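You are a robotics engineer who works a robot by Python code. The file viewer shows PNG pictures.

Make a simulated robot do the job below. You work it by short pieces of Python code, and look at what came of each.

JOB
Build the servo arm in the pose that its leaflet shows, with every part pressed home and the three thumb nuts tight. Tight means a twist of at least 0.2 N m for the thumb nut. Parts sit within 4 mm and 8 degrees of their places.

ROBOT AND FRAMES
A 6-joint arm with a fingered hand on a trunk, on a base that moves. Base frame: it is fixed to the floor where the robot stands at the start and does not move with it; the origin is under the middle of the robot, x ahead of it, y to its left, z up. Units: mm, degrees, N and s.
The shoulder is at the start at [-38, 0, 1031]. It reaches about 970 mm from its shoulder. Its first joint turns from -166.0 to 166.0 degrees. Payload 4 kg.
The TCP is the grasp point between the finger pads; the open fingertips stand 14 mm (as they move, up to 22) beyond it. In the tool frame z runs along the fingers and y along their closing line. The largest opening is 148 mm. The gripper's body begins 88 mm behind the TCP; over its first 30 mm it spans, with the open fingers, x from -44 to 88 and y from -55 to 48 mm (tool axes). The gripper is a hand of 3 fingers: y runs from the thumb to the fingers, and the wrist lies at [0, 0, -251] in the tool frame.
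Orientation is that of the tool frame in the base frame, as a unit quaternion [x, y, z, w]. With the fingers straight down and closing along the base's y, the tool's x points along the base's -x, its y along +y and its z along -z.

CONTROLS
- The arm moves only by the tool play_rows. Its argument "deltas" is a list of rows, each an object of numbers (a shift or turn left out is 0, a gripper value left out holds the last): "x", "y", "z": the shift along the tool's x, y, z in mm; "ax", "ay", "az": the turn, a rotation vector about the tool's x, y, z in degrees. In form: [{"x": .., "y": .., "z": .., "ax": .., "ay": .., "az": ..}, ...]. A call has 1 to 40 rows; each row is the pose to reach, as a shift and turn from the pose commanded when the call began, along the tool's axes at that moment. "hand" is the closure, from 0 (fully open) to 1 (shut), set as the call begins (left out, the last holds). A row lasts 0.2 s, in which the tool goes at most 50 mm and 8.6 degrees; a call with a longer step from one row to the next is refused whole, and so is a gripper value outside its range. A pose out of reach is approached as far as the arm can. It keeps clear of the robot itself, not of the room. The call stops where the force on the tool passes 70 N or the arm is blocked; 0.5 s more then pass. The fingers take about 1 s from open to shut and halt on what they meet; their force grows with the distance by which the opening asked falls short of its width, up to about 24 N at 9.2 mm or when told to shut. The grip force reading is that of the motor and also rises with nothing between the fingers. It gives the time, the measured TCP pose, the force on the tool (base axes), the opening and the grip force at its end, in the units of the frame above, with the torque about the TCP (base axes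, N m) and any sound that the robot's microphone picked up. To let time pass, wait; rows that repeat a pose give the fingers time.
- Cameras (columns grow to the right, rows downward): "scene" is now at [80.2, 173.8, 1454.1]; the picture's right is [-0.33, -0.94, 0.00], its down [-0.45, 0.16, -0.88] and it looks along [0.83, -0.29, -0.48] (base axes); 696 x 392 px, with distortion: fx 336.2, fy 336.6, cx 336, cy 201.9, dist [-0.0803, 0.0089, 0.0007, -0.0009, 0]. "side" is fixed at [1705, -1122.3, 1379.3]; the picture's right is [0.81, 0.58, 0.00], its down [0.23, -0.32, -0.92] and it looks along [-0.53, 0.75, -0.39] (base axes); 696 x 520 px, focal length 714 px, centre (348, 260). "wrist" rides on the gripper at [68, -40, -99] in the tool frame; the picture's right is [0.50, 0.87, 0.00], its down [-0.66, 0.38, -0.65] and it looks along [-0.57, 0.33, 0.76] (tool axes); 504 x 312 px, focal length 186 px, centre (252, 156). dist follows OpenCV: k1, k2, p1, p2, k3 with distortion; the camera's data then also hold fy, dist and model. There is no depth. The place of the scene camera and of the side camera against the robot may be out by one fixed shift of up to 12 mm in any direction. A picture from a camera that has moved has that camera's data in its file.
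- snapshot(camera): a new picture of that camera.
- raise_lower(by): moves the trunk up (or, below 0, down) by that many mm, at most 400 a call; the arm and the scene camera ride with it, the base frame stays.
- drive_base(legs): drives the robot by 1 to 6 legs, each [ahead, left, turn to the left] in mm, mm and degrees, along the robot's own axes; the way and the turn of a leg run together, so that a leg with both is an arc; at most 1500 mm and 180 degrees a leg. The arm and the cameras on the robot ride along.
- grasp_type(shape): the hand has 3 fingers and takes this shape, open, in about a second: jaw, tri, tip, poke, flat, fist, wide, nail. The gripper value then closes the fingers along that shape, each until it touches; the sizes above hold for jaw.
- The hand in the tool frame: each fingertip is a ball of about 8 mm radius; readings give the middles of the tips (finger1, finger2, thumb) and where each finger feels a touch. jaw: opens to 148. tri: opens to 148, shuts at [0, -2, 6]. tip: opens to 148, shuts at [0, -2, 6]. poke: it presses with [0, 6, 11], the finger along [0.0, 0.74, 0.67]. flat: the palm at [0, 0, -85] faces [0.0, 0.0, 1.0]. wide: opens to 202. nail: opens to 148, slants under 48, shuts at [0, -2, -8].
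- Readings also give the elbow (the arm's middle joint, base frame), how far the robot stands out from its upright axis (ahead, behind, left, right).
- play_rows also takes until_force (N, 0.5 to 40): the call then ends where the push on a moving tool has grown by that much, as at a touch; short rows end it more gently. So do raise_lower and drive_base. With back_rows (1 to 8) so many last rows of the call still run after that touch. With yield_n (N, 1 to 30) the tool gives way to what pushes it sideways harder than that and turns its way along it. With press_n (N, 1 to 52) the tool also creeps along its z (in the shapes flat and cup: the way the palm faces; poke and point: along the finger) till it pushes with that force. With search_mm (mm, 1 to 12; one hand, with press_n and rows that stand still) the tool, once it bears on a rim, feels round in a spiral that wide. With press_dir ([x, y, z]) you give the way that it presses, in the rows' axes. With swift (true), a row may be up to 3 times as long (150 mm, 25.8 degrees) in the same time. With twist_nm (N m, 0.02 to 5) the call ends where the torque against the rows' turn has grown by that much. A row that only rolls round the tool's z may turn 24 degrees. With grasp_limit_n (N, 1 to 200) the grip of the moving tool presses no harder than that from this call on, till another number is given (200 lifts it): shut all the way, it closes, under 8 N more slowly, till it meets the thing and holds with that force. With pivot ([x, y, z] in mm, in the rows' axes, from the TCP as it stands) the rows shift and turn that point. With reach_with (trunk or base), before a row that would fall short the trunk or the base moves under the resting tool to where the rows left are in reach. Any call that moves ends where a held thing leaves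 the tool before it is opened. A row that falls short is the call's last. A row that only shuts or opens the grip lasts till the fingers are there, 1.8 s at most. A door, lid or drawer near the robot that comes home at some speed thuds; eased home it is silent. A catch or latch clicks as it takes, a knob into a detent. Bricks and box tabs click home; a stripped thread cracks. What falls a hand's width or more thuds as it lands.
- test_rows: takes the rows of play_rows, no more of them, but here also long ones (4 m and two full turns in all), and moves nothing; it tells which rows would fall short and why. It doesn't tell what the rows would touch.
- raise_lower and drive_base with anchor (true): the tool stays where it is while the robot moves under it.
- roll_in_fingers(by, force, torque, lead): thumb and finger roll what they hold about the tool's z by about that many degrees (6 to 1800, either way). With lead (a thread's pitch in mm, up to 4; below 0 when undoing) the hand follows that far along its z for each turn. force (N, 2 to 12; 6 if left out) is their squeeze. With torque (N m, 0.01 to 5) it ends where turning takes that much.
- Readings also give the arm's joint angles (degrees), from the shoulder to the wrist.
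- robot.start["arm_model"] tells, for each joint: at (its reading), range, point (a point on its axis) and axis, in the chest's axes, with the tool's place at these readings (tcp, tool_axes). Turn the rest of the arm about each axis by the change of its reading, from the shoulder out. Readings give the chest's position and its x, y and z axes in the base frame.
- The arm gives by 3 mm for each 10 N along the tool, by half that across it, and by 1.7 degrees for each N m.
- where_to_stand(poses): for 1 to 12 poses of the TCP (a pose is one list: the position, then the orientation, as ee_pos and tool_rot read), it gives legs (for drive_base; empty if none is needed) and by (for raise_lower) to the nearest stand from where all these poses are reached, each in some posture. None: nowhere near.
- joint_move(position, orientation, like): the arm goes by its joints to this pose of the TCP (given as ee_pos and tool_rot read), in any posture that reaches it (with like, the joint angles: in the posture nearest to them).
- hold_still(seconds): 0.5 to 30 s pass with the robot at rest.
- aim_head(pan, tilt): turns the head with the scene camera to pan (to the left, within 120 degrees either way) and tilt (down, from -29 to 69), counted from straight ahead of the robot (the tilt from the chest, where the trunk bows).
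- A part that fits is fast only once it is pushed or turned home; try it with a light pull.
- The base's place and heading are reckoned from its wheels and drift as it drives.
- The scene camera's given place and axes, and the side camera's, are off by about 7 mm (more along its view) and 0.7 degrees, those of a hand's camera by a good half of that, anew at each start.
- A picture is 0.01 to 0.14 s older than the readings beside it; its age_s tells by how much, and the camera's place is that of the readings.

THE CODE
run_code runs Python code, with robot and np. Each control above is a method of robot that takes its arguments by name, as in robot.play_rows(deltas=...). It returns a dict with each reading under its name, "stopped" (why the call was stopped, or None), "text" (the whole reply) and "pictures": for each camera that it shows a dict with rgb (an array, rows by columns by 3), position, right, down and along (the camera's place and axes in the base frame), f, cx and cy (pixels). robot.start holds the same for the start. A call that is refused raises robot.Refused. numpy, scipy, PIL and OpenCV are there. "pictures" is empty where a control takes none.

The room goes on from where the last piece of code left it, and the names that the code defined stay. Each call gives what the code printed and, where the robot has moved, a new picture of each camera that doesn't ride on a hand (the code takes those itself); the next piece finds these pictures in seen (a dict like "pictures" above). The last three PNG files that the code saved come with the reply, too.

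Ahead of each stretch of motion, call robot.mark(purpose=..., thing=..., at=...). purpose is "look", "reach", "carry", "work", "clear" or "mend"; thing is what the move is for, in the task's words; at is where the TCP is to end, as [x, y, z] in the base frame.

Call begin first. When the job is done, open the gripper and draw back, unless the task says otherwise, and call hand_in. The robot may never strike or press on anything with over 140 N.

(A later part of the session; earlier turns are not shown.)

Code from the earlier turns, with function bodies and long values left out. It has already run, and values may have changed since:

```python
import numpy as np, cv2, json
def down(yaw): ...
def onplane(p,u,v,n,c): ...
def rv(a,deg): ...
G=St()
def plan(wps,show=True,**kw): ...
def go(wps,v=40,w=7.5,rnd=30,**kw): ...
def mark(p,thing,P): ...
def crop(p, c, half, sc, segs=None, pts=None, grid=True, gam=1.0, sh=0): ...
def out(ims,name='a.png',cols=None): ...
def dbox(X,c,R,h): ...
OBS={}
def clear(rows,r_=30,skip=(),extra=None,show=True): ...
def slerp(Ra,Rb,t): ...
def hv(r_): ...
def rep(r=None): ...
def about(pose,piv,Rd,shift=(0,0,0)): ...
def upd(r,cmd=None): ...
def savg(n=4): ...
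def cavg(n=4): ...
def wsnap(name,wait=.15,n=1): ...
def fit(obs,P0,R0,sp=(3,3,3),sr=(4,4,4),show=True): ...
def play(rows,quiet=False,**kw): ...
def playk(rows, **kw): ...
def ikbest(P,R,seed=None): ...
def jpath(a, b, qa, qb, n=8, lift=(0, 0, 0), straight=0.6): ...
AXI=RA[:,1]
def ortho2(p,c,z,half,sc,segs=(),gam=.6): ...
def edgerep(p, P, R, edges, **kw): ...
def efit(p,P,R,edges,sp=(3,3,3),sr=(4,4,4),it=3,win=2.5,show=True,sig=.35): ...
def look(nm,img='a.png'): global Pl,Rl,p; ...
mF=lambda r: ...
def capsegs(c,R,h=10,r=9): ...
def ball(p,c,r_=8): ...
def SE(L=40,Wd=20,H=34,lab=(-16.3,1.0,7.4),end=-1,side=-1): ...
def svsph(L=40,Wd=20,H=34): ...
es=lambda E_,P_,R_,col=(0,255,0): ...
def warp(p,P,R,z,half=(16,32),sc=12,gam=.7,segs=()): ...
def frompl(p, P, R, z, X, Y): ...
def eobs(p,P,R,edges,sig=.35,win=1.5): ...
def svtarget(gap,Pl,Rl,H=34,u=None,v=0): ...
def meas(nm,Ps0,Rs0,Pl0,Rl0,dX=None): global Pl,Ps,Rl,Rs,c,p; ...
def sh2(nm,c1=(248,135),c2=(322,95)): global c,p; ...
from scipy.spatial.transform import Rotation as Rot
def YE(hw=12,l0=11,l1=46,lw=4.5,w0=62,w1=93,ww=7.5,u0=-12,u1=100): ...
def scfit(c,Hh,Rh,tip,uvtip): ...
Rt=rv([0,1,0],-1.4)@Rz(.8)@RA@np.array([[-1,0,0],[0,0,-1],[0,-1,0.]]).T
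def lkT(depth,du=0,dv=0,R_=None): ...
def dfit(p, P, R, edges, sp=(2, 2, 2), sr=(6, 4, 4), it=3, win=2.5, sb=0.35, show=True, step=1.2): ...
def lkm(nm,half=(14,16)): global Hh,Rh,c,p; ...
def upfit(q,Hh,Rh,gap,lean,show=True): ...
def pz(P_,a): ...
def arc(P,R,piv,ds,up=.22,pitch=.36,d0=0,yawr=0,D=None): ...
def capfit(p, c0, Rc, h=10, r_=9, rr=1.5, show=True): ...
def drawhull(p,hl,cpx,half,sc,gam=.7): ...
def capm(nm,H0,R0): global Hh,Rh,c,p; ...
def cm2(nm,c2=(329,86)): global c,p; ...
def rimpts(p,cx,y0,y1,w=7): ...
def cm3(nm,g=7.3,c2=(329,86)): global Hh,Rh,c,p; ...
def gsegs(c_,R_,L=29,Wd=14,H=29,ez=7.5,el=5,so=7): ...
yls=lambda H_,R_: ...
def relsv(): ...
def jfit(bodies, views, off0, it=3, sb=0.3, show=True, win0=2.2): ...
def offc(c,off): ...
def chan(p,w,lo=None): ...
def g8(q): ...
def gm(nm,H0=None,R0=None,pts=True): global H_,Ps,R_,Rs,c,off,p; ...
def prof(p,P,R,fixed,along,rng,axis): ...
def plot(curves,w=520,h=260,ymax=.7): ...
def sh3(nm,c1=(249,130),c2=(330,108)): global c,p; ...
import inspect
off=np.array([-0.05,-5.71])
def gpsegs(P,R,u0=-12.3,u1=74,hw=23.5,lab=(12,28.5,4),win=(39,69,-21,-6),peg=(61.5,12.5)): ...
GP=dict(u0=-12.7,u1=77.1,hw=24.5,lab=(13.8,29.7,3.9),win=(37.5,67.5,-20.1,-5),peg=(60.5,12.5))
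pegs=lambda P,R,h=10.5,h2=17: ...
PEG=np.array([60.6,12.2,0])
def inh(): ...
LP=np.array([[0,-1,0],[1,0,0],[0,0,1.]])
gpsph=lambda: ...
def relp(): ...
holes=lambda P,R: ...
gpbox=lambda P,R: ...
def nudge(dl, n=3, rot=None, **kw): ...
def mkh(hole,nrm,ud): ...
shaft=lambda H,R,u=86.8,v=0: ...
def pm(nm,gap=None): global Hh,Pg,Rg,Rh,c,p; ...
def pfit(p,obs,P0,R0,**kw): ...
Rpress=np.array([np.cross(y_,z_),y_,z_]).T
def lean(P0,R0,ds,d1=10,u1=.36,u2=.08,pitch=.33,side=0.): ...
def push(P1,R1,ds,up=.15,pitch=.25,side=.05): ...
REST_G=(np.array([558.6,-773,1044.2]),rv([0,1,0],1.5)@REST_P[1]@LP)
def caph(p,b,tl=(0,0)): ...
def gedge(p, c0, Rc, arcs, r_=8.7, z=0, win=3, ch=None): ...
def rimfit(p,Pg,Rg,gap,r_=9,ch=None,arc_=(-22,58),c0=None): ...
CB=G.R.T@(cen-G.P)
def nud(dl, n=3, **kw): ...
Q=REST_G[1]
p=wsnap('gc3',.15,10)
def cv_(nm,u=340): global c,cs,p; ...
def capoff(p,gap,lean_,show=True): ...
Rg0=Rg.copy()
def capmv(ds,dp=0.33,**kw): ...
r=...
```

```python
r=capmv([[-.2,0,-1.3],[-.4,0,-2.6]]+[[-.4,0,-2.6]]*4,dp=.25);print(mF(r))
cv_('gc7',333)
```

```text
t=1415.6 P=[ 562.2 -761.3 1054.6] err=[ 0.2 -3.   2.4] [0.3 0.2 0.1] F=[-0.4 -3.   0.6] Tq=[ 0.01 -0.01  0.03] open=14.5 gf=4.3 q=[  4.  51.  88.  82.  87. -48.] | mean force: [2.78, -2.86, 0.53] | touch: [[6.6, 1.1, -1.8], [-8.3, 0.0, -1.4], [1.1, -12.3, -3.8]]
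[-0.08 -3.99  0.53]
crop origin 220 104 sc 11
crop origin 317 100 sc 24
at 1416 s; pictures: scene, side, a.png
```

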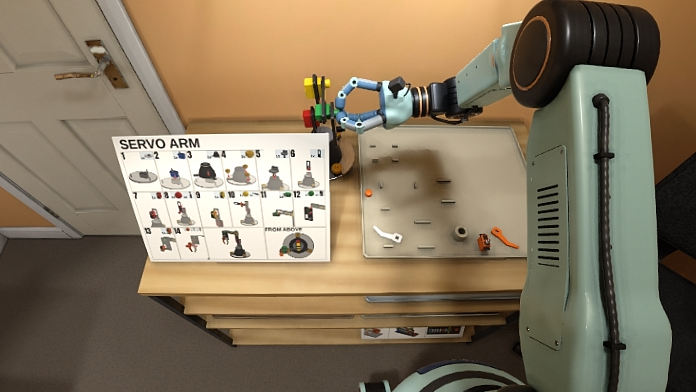

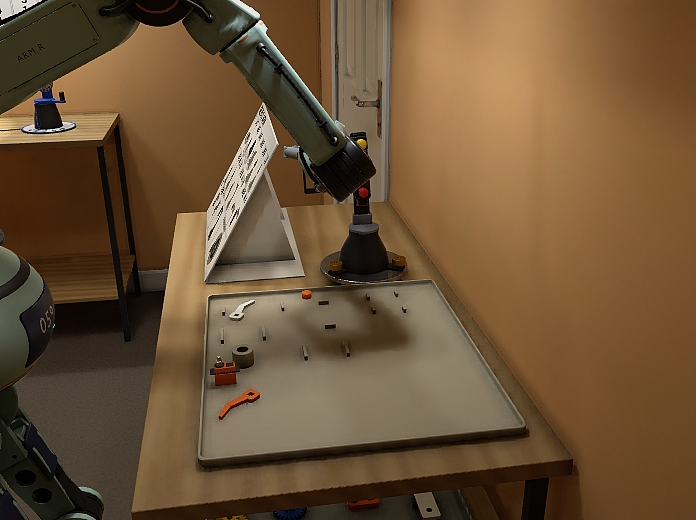

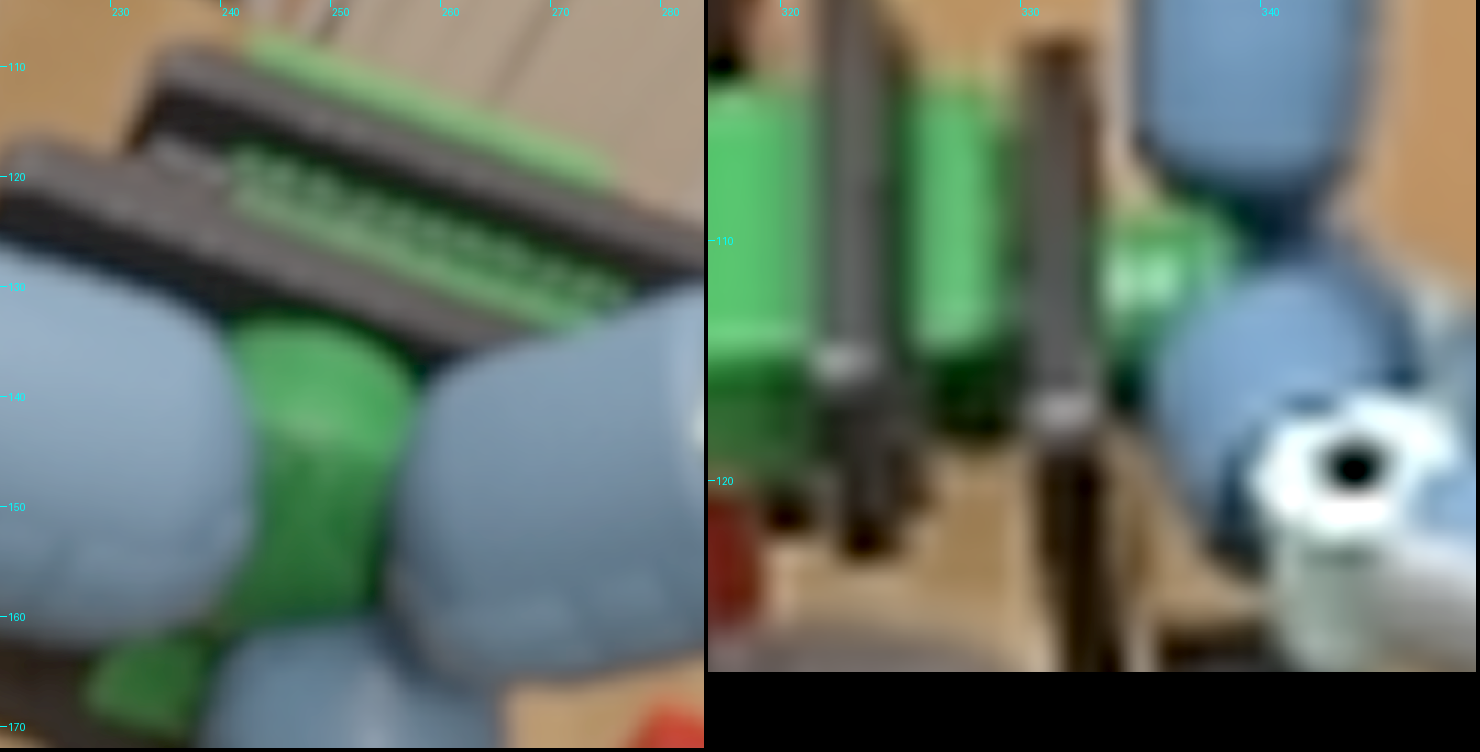

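```python
r=capmv([[-.3,0,-1.4]]*5,dp=.25);print(mF(r));snapped='snap' in r['text']
mark('clear','green cap',G.cmd[0]-AXI*50)
r=capmv([[.4,.1,2],[.9,.3,4.5],[1.5,.6,7],[2.1,.8,9.5],[2.6,.9,11.5]],dp=.25);snapped|='snap' in r['text']
r=capmv([[.2,0,.5],[.6,0,1.7],[1.2,0,3.4],[1.9,0,5.2],[2.6,0,7.2],[3.2,0,10],[3.4,0,15],[3.4,0,24]],dp=.2,hand=1-28/148);snapped|='snap' in r['text'];print(snapped)
cv_('gc8',342)
```

```text
t=1416.7 P=[ 561.8 -758.9 1053.8] err=[-0.2 -2.   1.3] [0.3 0.2 0.2] F=[-0.5 -4.9  0.4] Tq=[0.03 0.04 0.03] open=14.5 gf=5.2 q=[  4.  51.  88.  81.  87. -48.] | mean force: [2.87, -3.53, 0.92] | touch: [[6.4, -0.2, -3.0], [-8.1, -0.3, -2.2], [0.8, -11.6, -3.4]]
[-0.49 -4.52  0.92]
t=1418.0 P=[ 561.9 -769.1 1050.6] err=[-1.1 -0.5  0.7] [-0.1 -0.2 -0.2] F=[ 0.5 -1.1  0.1] Tq=[ 0.03 -0.    0.  ] open=14.4 gf=5.6 q=[  5.  53.  87.  82.  89. -50.] | touch: [[5.9, 0.2, -2.3], [-8.8, -0.1, -2.3], [0.5, -12.1, -2.9]]
t=1420.1 P=[ 563.4 -793.5 1047.4] err=[ 0.2 -0.7  0.8] [ 0.1  0.2 -0.1] F=[ 0.8 -0.4 -0.4] Tq=[0.02 0.01 0.01] open=28.5 gf=0.0 q=[  8.  56.  85.  83.  95. -51.]
False
crop origin 220 104 sc 11
crop origin 326 100 sc 24
at 1420 s; pictures: scene, side, a.png
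```

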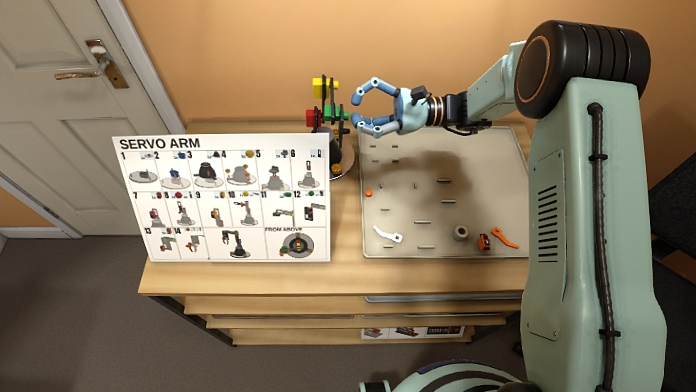

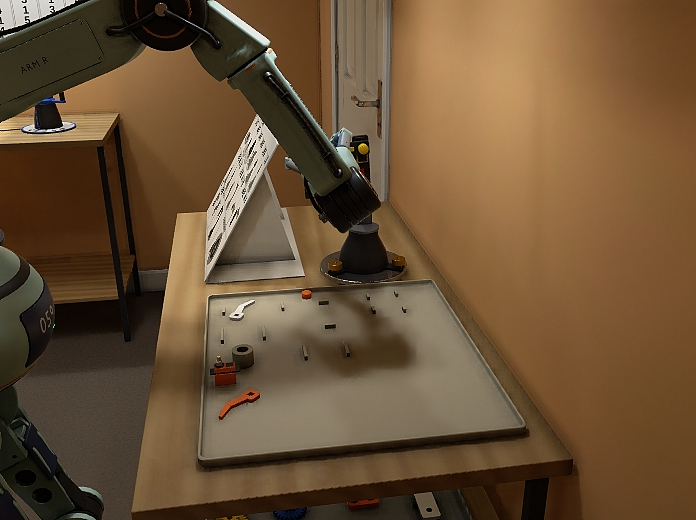

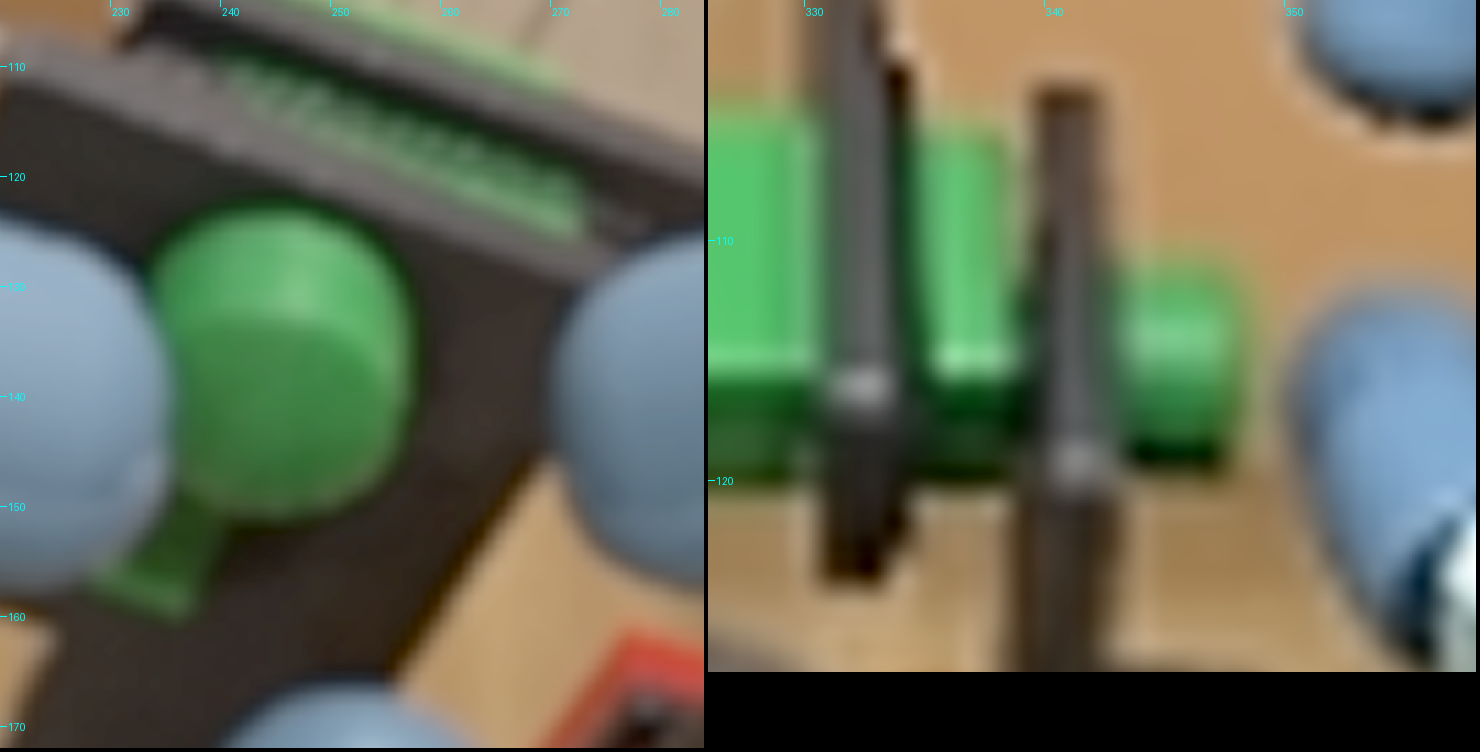

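```python
Pg,Rg=REST_G[0]+[-.5,.5,1.],Rg0
top=onplane(p,245.3,141.6,Rg[:,2],Rg[:,2]@Pg+10.3);print(top.round(1),(Rg.T@(top-Pg)).round(1),G.P.round(1),(G.P-G.cmd[0]).round(1))
top=top-(G.P-G.cmd[0])*np.array([1,0,1])
mark('work','green cap',top+AXI*18+[0,0,4])
R0=Rpress;z_=R0[:,2];P0=top.copy()
r=playk([(G.cmd[0]*.6+(P0-z_*9)*.4,slerp(G.cmd[1],R0,.5)),(P0-z_*9,R0),(P0-z_*7,R0)],hand=1,grasp_limit_n=5);print(r['fingertips'])
r=playk([(P0-z_*d,R0) for d in (4,1)]+lean(P0,R0,[1.5,3.5,5.5,7.5,9.5,11.5,13.5,15,15,15],u1=.4,u2=.2,pitch=.3));print(mF(r))
cv_('gc9',335)
```

```text
[ 558.2 -782.8 1044.4] [ 0.9  0.1 10.3] [ 563.4 -793.5 1047.4] [ 0.2 -0.7  0.8]
t=1421.1 P=[ 557.5 -790.9 1044.5] err=[-0.5 -1.1  0.7] [0.3 0.1 0.1] F=[-0.6  0.5 -1. ] Tq=[0.01 0.01 0.01] open=7.6 gf=0.0 q=[  7.  56.  86.  83.  94. -52.]
[[8.6, 5.1, -7.7], [-10.4, 6.1, -8.0], [0.1, -11.5, -8.0]]
t=1423.7 P=[ 557.1 -769.6 1049.8] err=[-0.6 -1.8  1.2] [ 0.1  0.2 -0.3] F=[ 0.3 -1.7  0.5] Tq=[ 0.01 -0.04  0.02] open=0.0 gf=5.1 q=[  5.  52.  89.  82.  88. -50.] | mean force: [1.65, -0.95, 0.16]
[ 0.49 -1.84  0.16]
crop origin 220 104 sc 11
crop origin 319 100 sc 24
at 1424 s; pictures: scene, side, a.png
```

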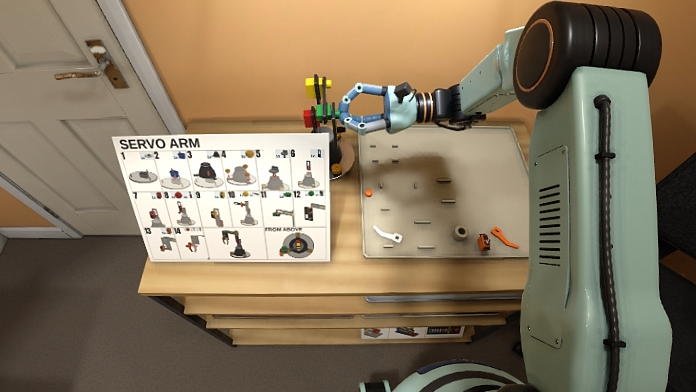

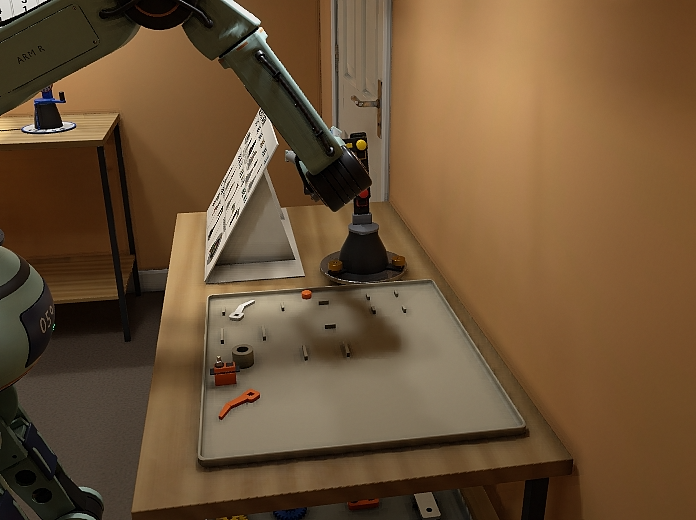

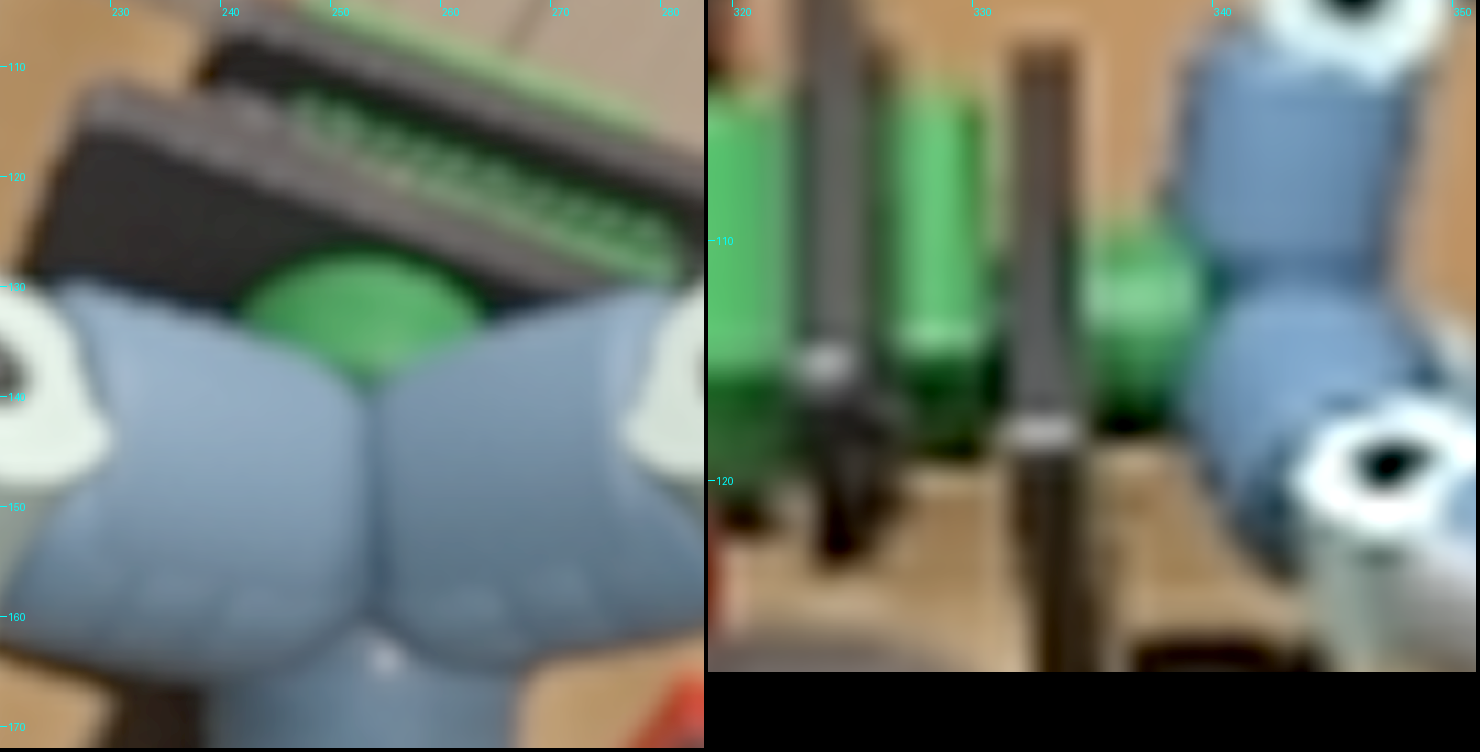

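```python
P1,R1=G.cmd
r=playk(push(P1,R1,[1.4,2.8,4.2,5.6,5.6,5.6,5.6,5.6],up=.15,pitch=.22,side=-.03));print(mF(r))
```

```text
t=1425.4 P=[ 558.4 -764.8 1051.9] err=[ 0.6 -2.6  2.5] [ 0.2  0.1 -0. ] F=[-0.6 -5.9  0.7] Tq=[ 0.01 -0.   -0.02] open=0.0 gf=5.3 q=[  4.  51.  89.  82.  87. -50.] | mean force: [3.02, -3.55, 1.04] | touch: [[3.4, 2.9, -3.4], -, -]
[-0.4  -4.64  1.04]
at 1425 s; pictures: scene, side
```

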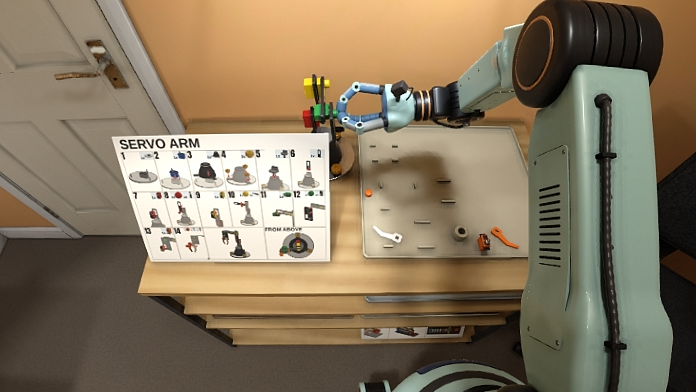

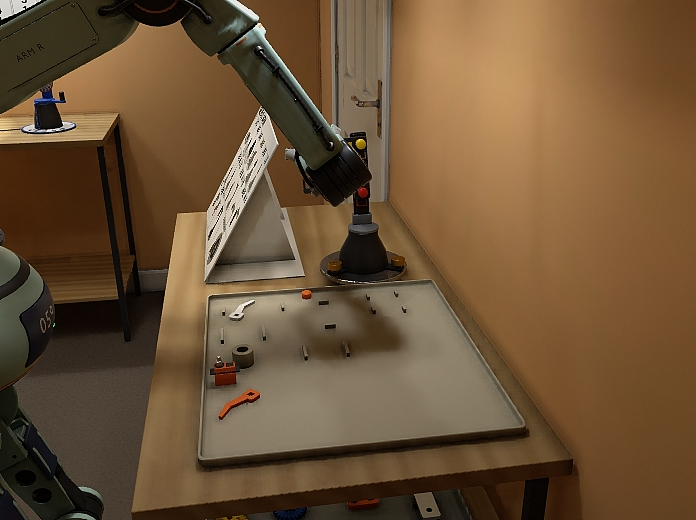

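```python
P2,R2=G.cmd
r=playk([(P2+[-.25,-.3,.7],R2)]*5);print(mF(r))
cv_('gc10',333)
P2,R2=G.cmd
if 'snap' not in r['text']:
    r=playk(push(P2,R2,[-1,-2.2,-3.4,-4.6,-5.8,-7,-8.2,-9.4,-9.4,-9.4],up=.22,pitch=.25,side=0.03));print(mF(r))
```

```text
t=1426.5 P=[ 558.6 -764.8 1052.4] err=[ 1.  -2.3  2.3] [ 0.2  0.1 -0. ] F=[-0.5 -5.3  0.3] Tq=[ 0.01 -0.01 -0.05] open=0.0 gf=4.9 q=[  4.  51.  89.  82.  87. -50.] | mean force: [3.33, -3.21, -0.15] | touch: [[3.1, 3.2, -3.1], -, -]
[ 0.06 -4.62 -0.15]
crop origin 220 104 sc 11
crop origin 317 100 sc 24
t=1428.6 P=[ 557.  -774.2 1048.7] err=[-1.  -2.3  0.6] [-0.  -0.  -0.3] F=[ 0.6 -0.4 -0.3] Tq=[-0.04  0.02 -0.01] open=0.0 gf=4.5 q=[  6.  53.  88.  83.  90. -51.] | mean force: [0.68, -0.97, -0.07]
[-0.21 -1.17 -0.07]
at 1429 s; pictures: scene, side, a.png
```

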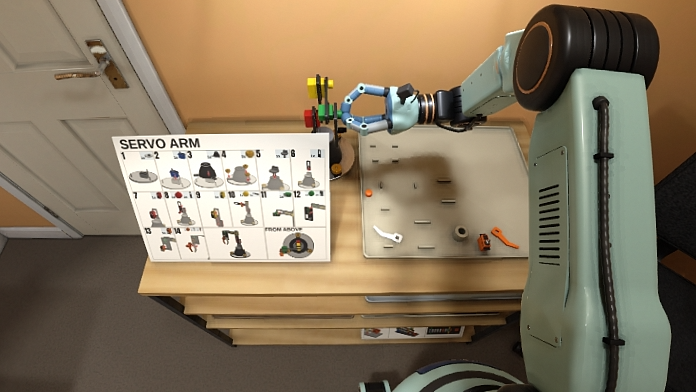

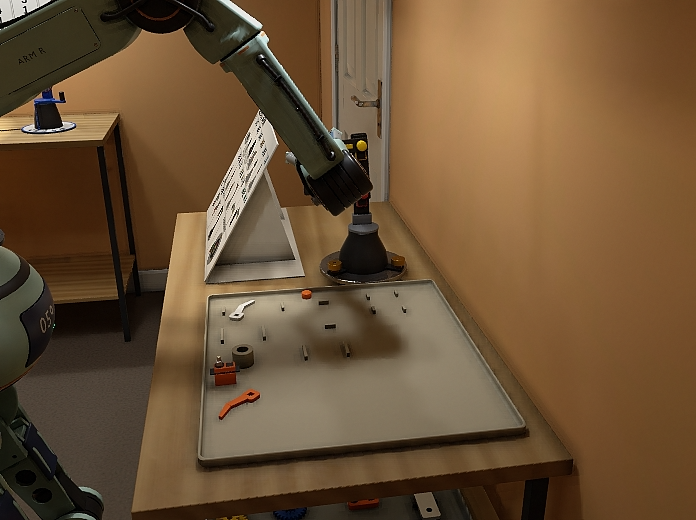

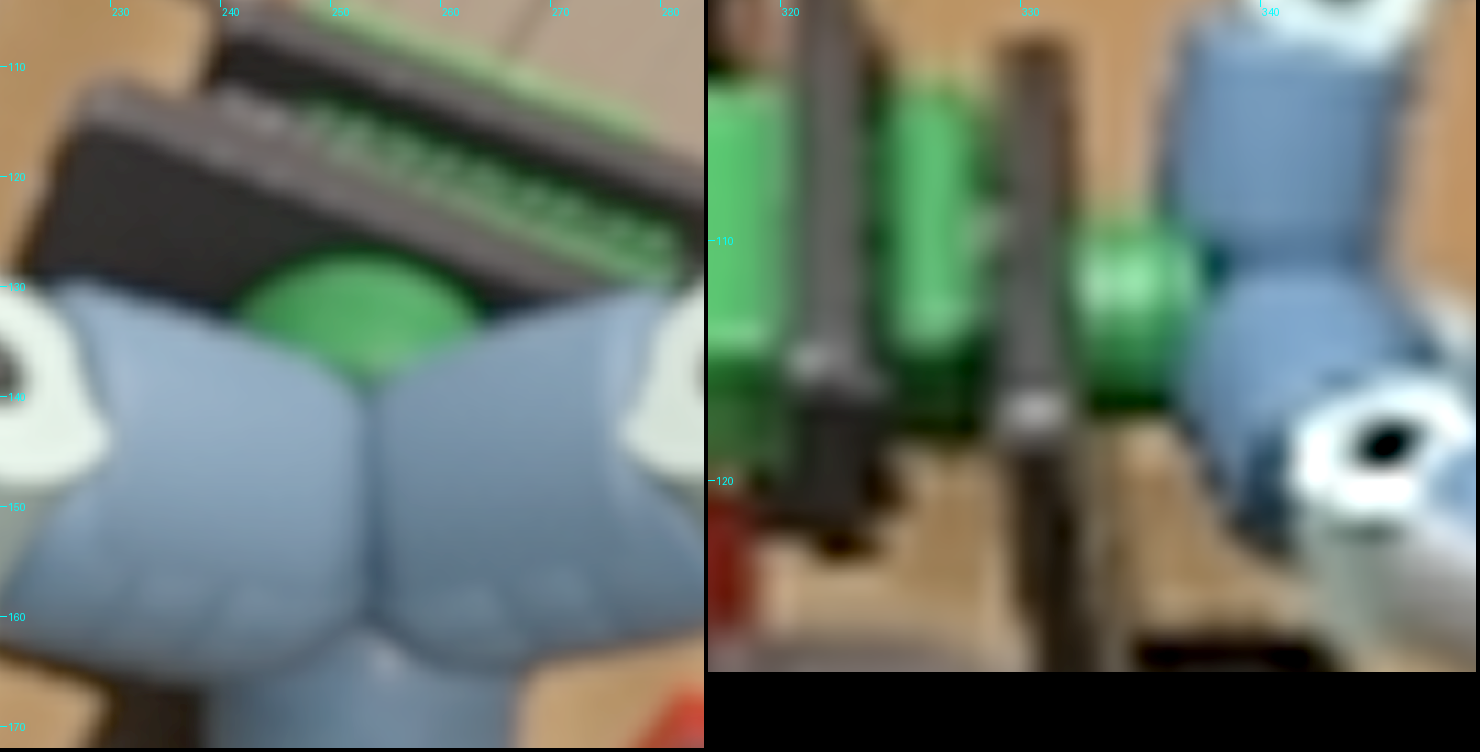

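```python
mark('clear','green cap',P0-z_*20)
r=playk(lean(P0,R0,[8.5,6,3.5,1],u1=.4,u2=.2,pitch=.3)+[(P0-z_*d,R0) for d in (2,6,12,12,12)]);print(mF(r))
cv_('gc11',342)
```

```text
t=1430.5 P=[ 557.8 -796.7 1044.2] err=[-0.1 -1.9  0.3] [-0.   0.1 -0.2] F=[-0.1  0.8  1. ] Tq=[-0.01 -0.02 -0.01] open=0.0 gf=5.5 q=[  8.  55.  87.  83.  94. -52.] | mean force: [-0.47, -0.07, 0.19] | heard: snap
[-0.38  0.28  0.19]
crop origin 220 104 sc 11
crop origin 326 100 sc 24
at 1431 s; pictures: scene, side, a.png
```

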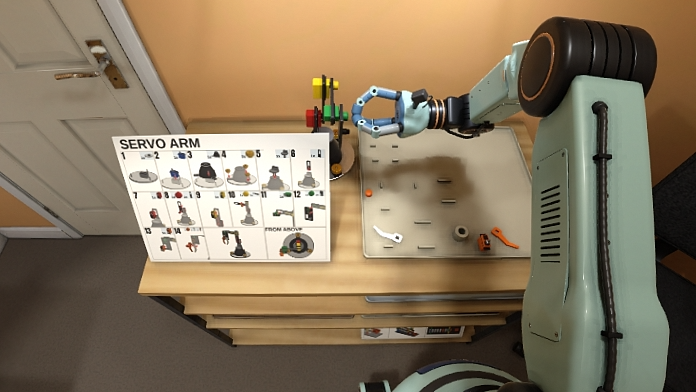

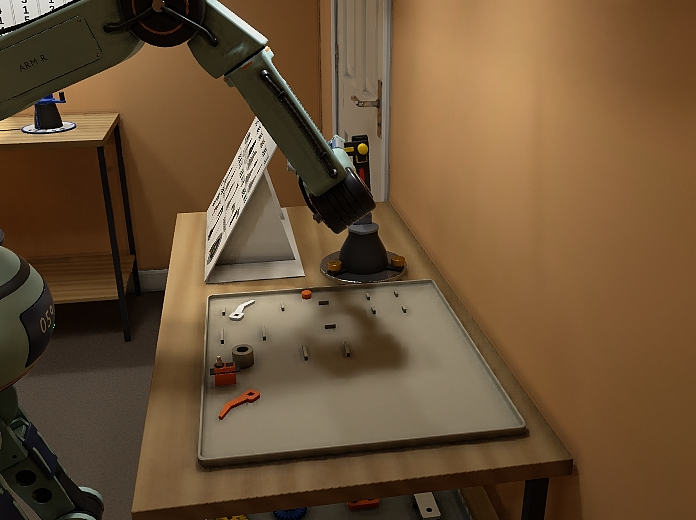

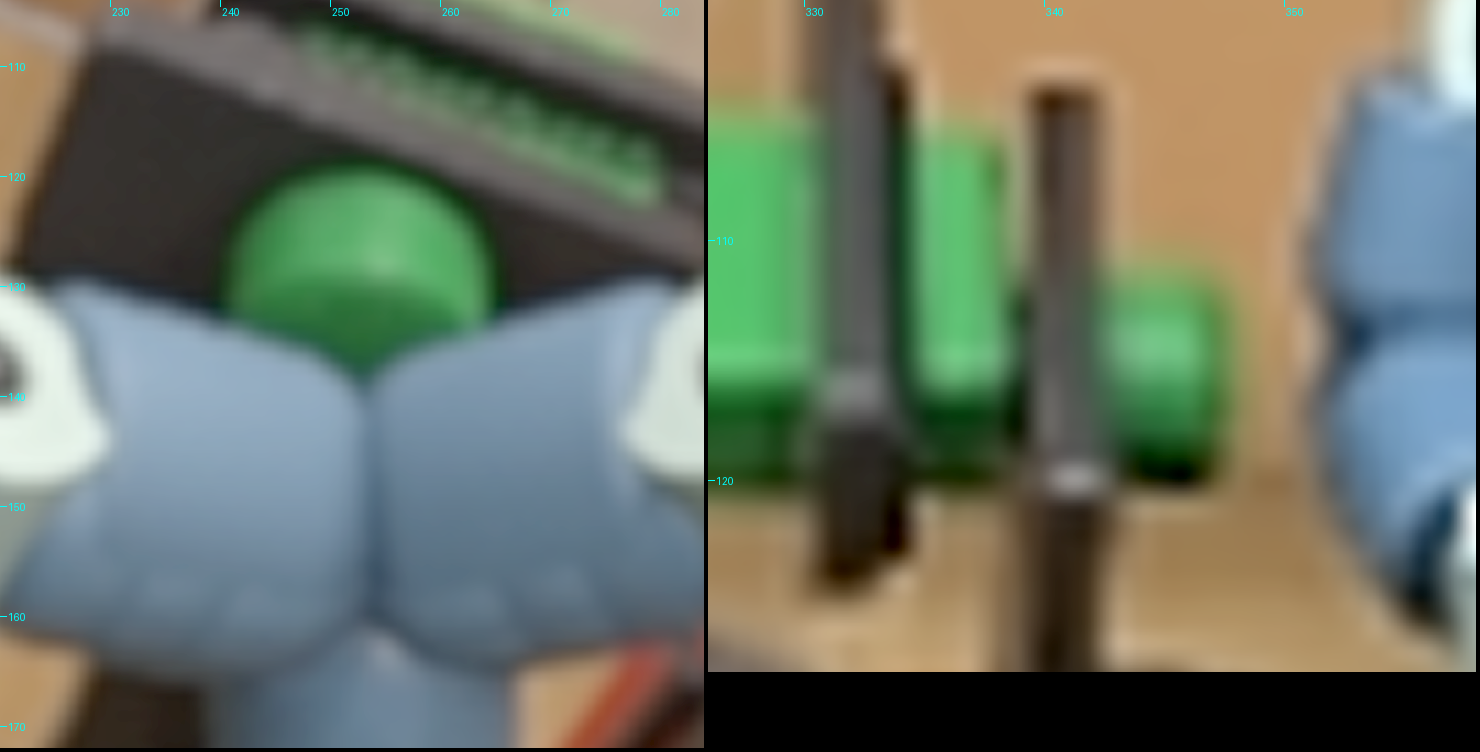

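```python
mark('reach','orange servo',[375,-1108,836])
r=play([(G.cmd[0]+np.array([0,-d,-.6*d]),G.cmd[1]) for d in (12,28,40)])
cmd=G.cmd;r=robot.grasp_type(shape='tip');G.shape='tip';upd(r);G.cmd=cmd;rep()
p=wsnap('gp_rest',.2,12);c=cavg(8);cs=offc(c,off)
Pg,Rg=REST_G[0]+[-1.5,.8,-.5],Rg0
out([crop(p,(245,125),(45,58),9,gam=.55,segs=gpsegs(Pg,Rg,**GP)),crop(cs,(338,124),(16,28),18,gam=.8)],'a.png')
```

```text
t=1431.6 P=[ 556.5 -836.9 1020.6] err=[-1.4 -2.1  0.7] [ 0.   0.2 -0.2] F=[-0.8  0.2 -0.2] Tq=[-0.01 -0.01  0.03] open=0.0 gf=5.4 q=[ 12.  59.  84.  80.  96. -53.]
t=1432.5 P=[ 556.9 -836.7 1020.3] err=[0. 0. 0.] [0. 0. 0.] F=[ 0.9 -0.2  0.4] Tq=[-0.04  0.02  0.  ] open=138.0 gf=0.0 q=[ 12.  59.  84.  80.  96. -53.]
crop origin 200 67 sc 9
crop origin 322 96 sc 18
at 1433 s; pictures: scene, side, a.png
```

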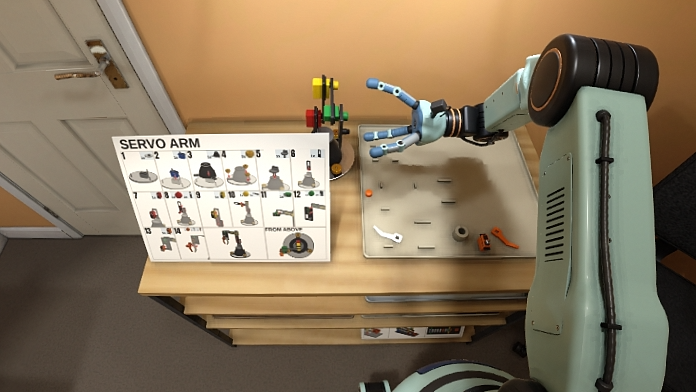

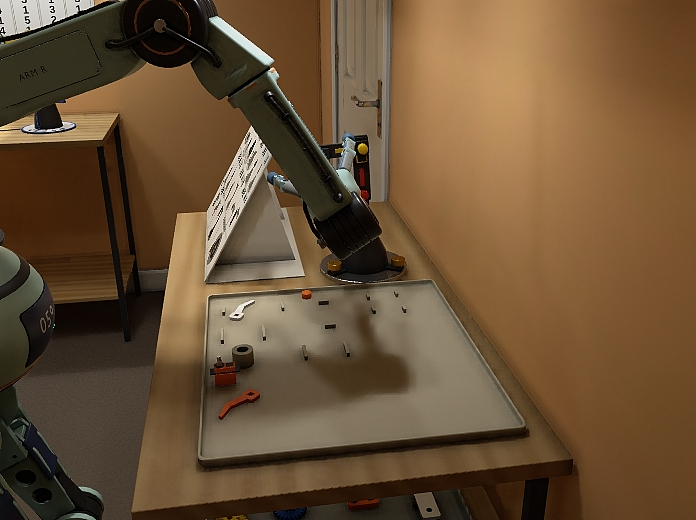

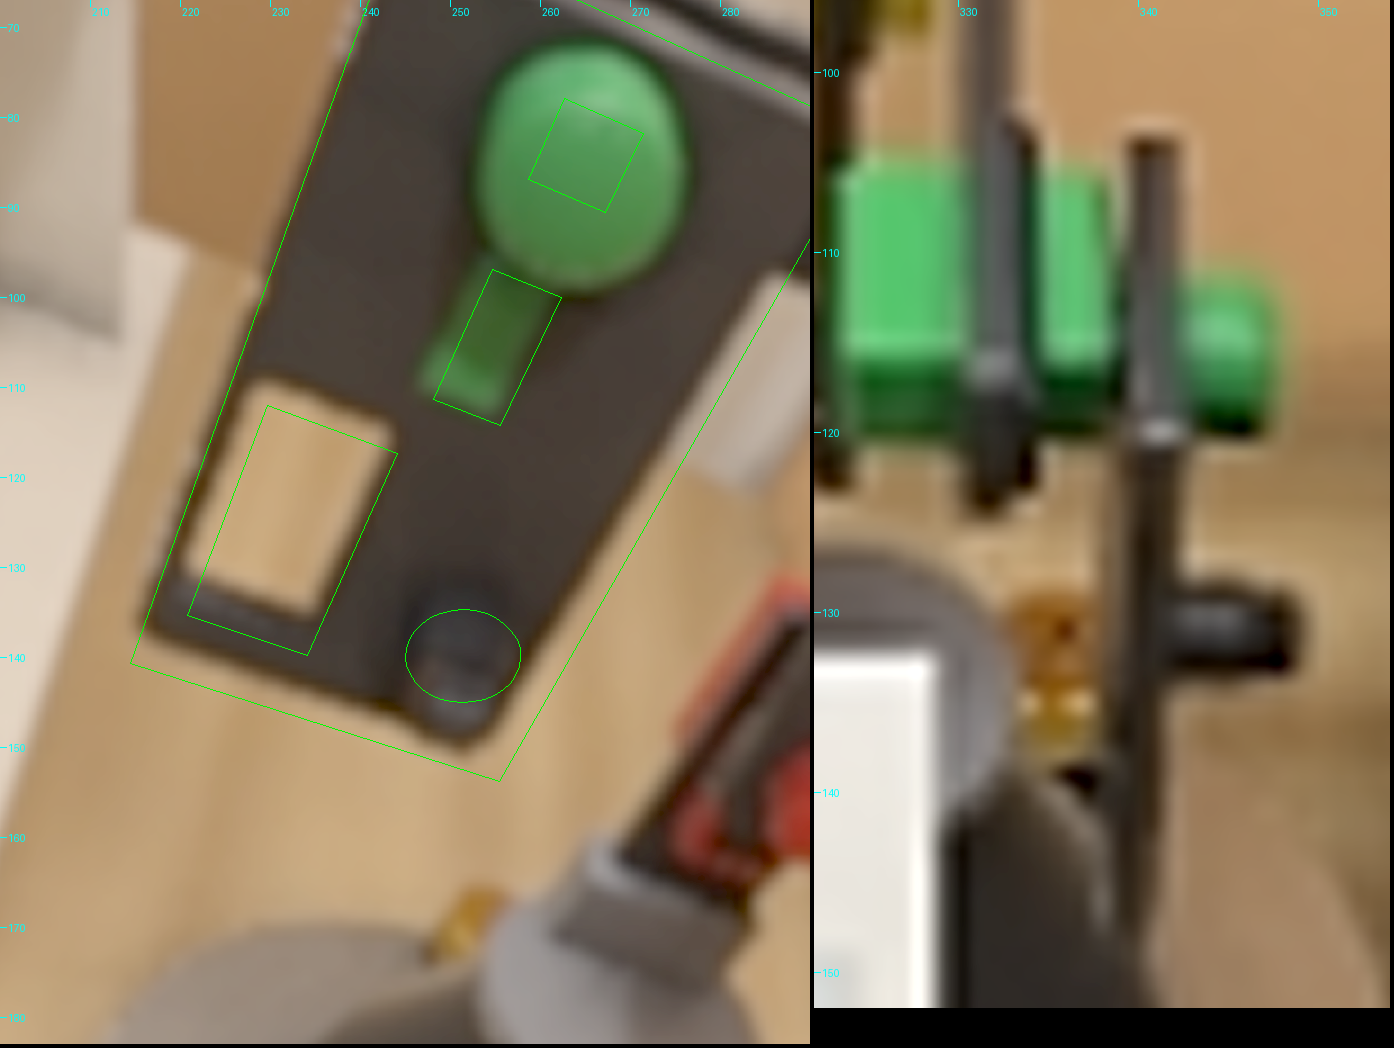

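```python
EPA=[((-5,-24.5,0),(72,-24.5,0),'s-'),((16,24.5,0),(68,24.5,0),'s+'),((77.1,-20,0),(77.1,3,0),'u1'),((37.5,-18,0),(37.5,-7,0),'w0'),((67.5,-18,-5),(67.5,-7,-5),'w1b'),((41,-20.1,0),(60,-20.1,0),'w-'),((41,-5,-5),(64,-5,-5),'w+b'),((29.7,-2.5,.5),(29.7,2.5,.5),'lab1'),((22,-3.9,.5),(28,-3.9,.5),'lab-'),((22,3.9,.5),(28,3.9,.5),'lab+')]
Pg,Rg=fit([(p,np.array([37.5,-20.1,0]),227.7,108.5,.7),(p,np.array([37.5,-5,-3]),244.2,114,.7),(p,np.array([67.5,-5,-5]),234.2,135.8,.7),(p,np.array([67.5,-20.1,-5]),220.2,130.7,.7),(p,np.array([0,0,10]),264.3,88,.8),(cs,np.array([0,0,10.3]),347.6,115.6,.4),(cs,np.array([60.6,12.2,17.5]),349,131,.4),(cs,np.array([77,-24.5,-2.5]),339.3,148,.6),(cs,np.array([-12,-24.5,-2.5]),341.3,120,.4),(cs,np.array([-12,24.5,-2.5]),340.9,103.4,.4)],Pg,Rg,sp=(3,3,3),sr=(3,3,3))
Pg,Rg=efit(p,Pg,Rg,EPA,sp=(1.5,.7,1.5),sr=(.7,1.5,.7),win=2,it=3)
print(np.degrees(Rot.from_matrix(Rg@(Rt@LP).T).as_rotvec()).round(1));edgerep(p,Pg,Rg,EPA,win=1.5,step=1.2)
REST_G=(Pg.copy(),Rg.copy())
out([crop(p,(245,115),(45,48),9,gam=.55,segs=gpsegs(Pg,Rg,**GP)),crop(cs,(340,126),(14,26),16,gam=.8,segs=gpbox(Pg,Rg))],'a.png')
OBS['gpl']=(lambda c_,R_:(lambda X:dbox(X,c_,R_,np.array([44.8,24.5,2.5]))))(Pg+Rg@[32.3,0,-2.5],Rg)
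OBS['peg']=(lambda c_,R_:(lambda X:dbox(X,c_,R_,np.array([6,6,8.7]))))(Pg+Rg@(PEG+[0,0,8.7]),Rg)
OBS['gcap']=(lambda c_,R_:(lambda X:dbox(X,c_,R_,np.array([9,9,5]))))(Pg+Rg@[0,0,5],Rg)
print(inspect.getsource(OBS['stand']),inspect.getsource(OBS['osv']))
tgt=(np.array([375,-1108,882.]),down(-90));pre=(tgt[0]+[15,10,30],tgt[1])
qb=ikbest(*pre);print(qb.round())
wps=jpath(G.cmd,pre,G.q,qb,8,lift=(0,-10,10))+[tgt]
rows,e=plan(wps);cl=clear(rows,45)
```

```text
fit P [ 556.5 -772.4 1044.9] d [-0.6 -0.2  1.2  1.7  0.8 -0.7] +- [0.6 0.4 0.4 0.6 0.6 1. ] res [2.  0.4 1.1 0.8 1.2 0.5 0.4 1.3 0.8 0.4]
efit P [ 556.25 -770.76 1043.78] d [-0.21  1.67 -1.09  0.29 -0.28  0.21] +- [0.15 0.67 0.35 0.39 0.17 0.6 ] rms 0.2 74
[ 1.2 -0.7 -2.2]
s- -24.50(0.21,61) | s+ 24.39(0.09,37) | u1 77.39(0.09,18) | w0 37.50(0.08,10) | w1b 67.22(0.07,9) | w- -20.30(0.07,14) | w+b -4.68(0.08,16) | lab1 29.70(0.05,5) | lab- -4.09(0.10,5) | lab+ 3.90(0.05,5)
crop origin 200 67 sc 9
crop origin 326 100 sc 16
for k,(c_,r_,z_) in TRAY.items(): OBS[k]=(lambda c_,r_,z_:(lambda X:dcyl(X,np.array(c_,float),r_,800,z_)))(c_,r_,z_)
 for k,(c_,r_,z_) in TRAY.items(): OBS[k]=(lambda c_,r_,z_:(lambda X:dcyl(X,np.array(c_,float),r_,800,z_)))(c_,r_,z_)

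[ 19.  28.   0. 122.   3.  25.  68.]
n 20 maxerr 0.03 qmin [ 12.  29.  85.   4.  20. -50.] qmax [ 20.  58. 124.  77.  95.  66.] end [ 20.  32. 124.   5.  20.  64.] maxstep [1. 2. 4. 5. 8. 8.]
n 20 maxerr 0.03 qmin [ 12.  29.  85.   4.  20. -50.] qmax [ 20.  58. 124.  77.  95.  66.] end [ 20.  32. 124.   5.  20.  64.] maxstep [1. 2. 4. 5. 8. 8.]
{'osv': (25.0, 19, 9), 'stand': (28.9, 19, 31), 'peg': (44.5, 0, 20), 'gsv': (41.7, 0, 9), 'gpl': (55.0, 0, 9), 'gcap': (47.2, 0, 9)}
at 1433 s; pictures: a.png
```

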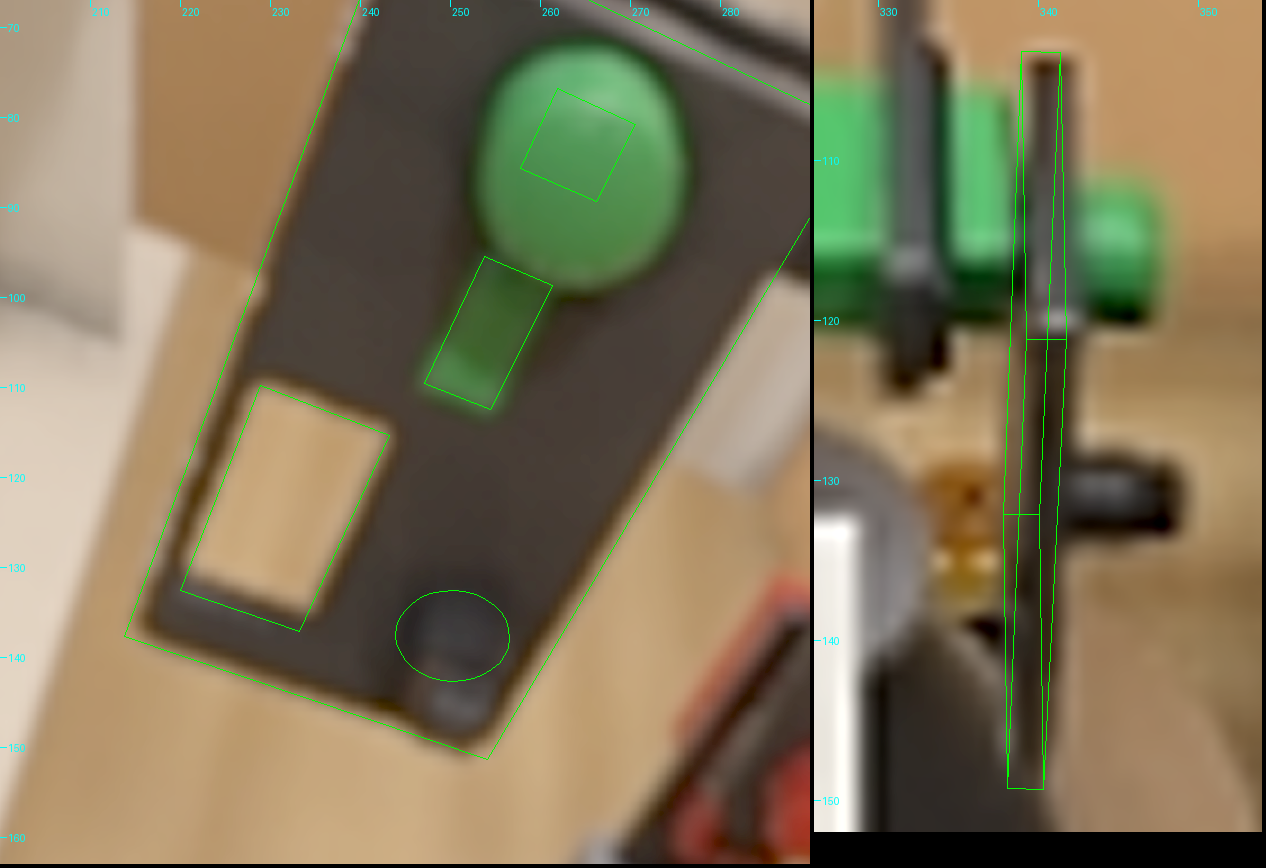

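```python
r=go(wps,hand=hv(27));print(r['fingertips'])
p=wsnap('os0',.2,10)
out([ortho2(p,(378,-1105),833.5,(40,34),10,gam=.7),crop(p,(252,115),(45,40),8,gam=.7)],'a.png')
s=savg(6);out([crop(s,(228,372),(30,25),12,gam=.7)],'b.png')
```

```text
t=1437.1 P=[  376.9 -1107.2   878.9] err=[ 1.9  0.8 -3.1] [ 0.  -0.3  0.1] F=[ 0.   0.6 -0.2] Tq=[0.03 0.04 0.03] open=37.8 gf=0.2 q=[ 20.  32. 124.   5.  20.  64.]
[[23.0, 12.9, 5.5], [-23.7, 12.8, 5.5], [0.0, -27.1, 6.5]]
crop origin 207 75 sc 8
crop origin 198 347 sc 12
at 1437 s; pictures: scene, side, a.png, b.png
```

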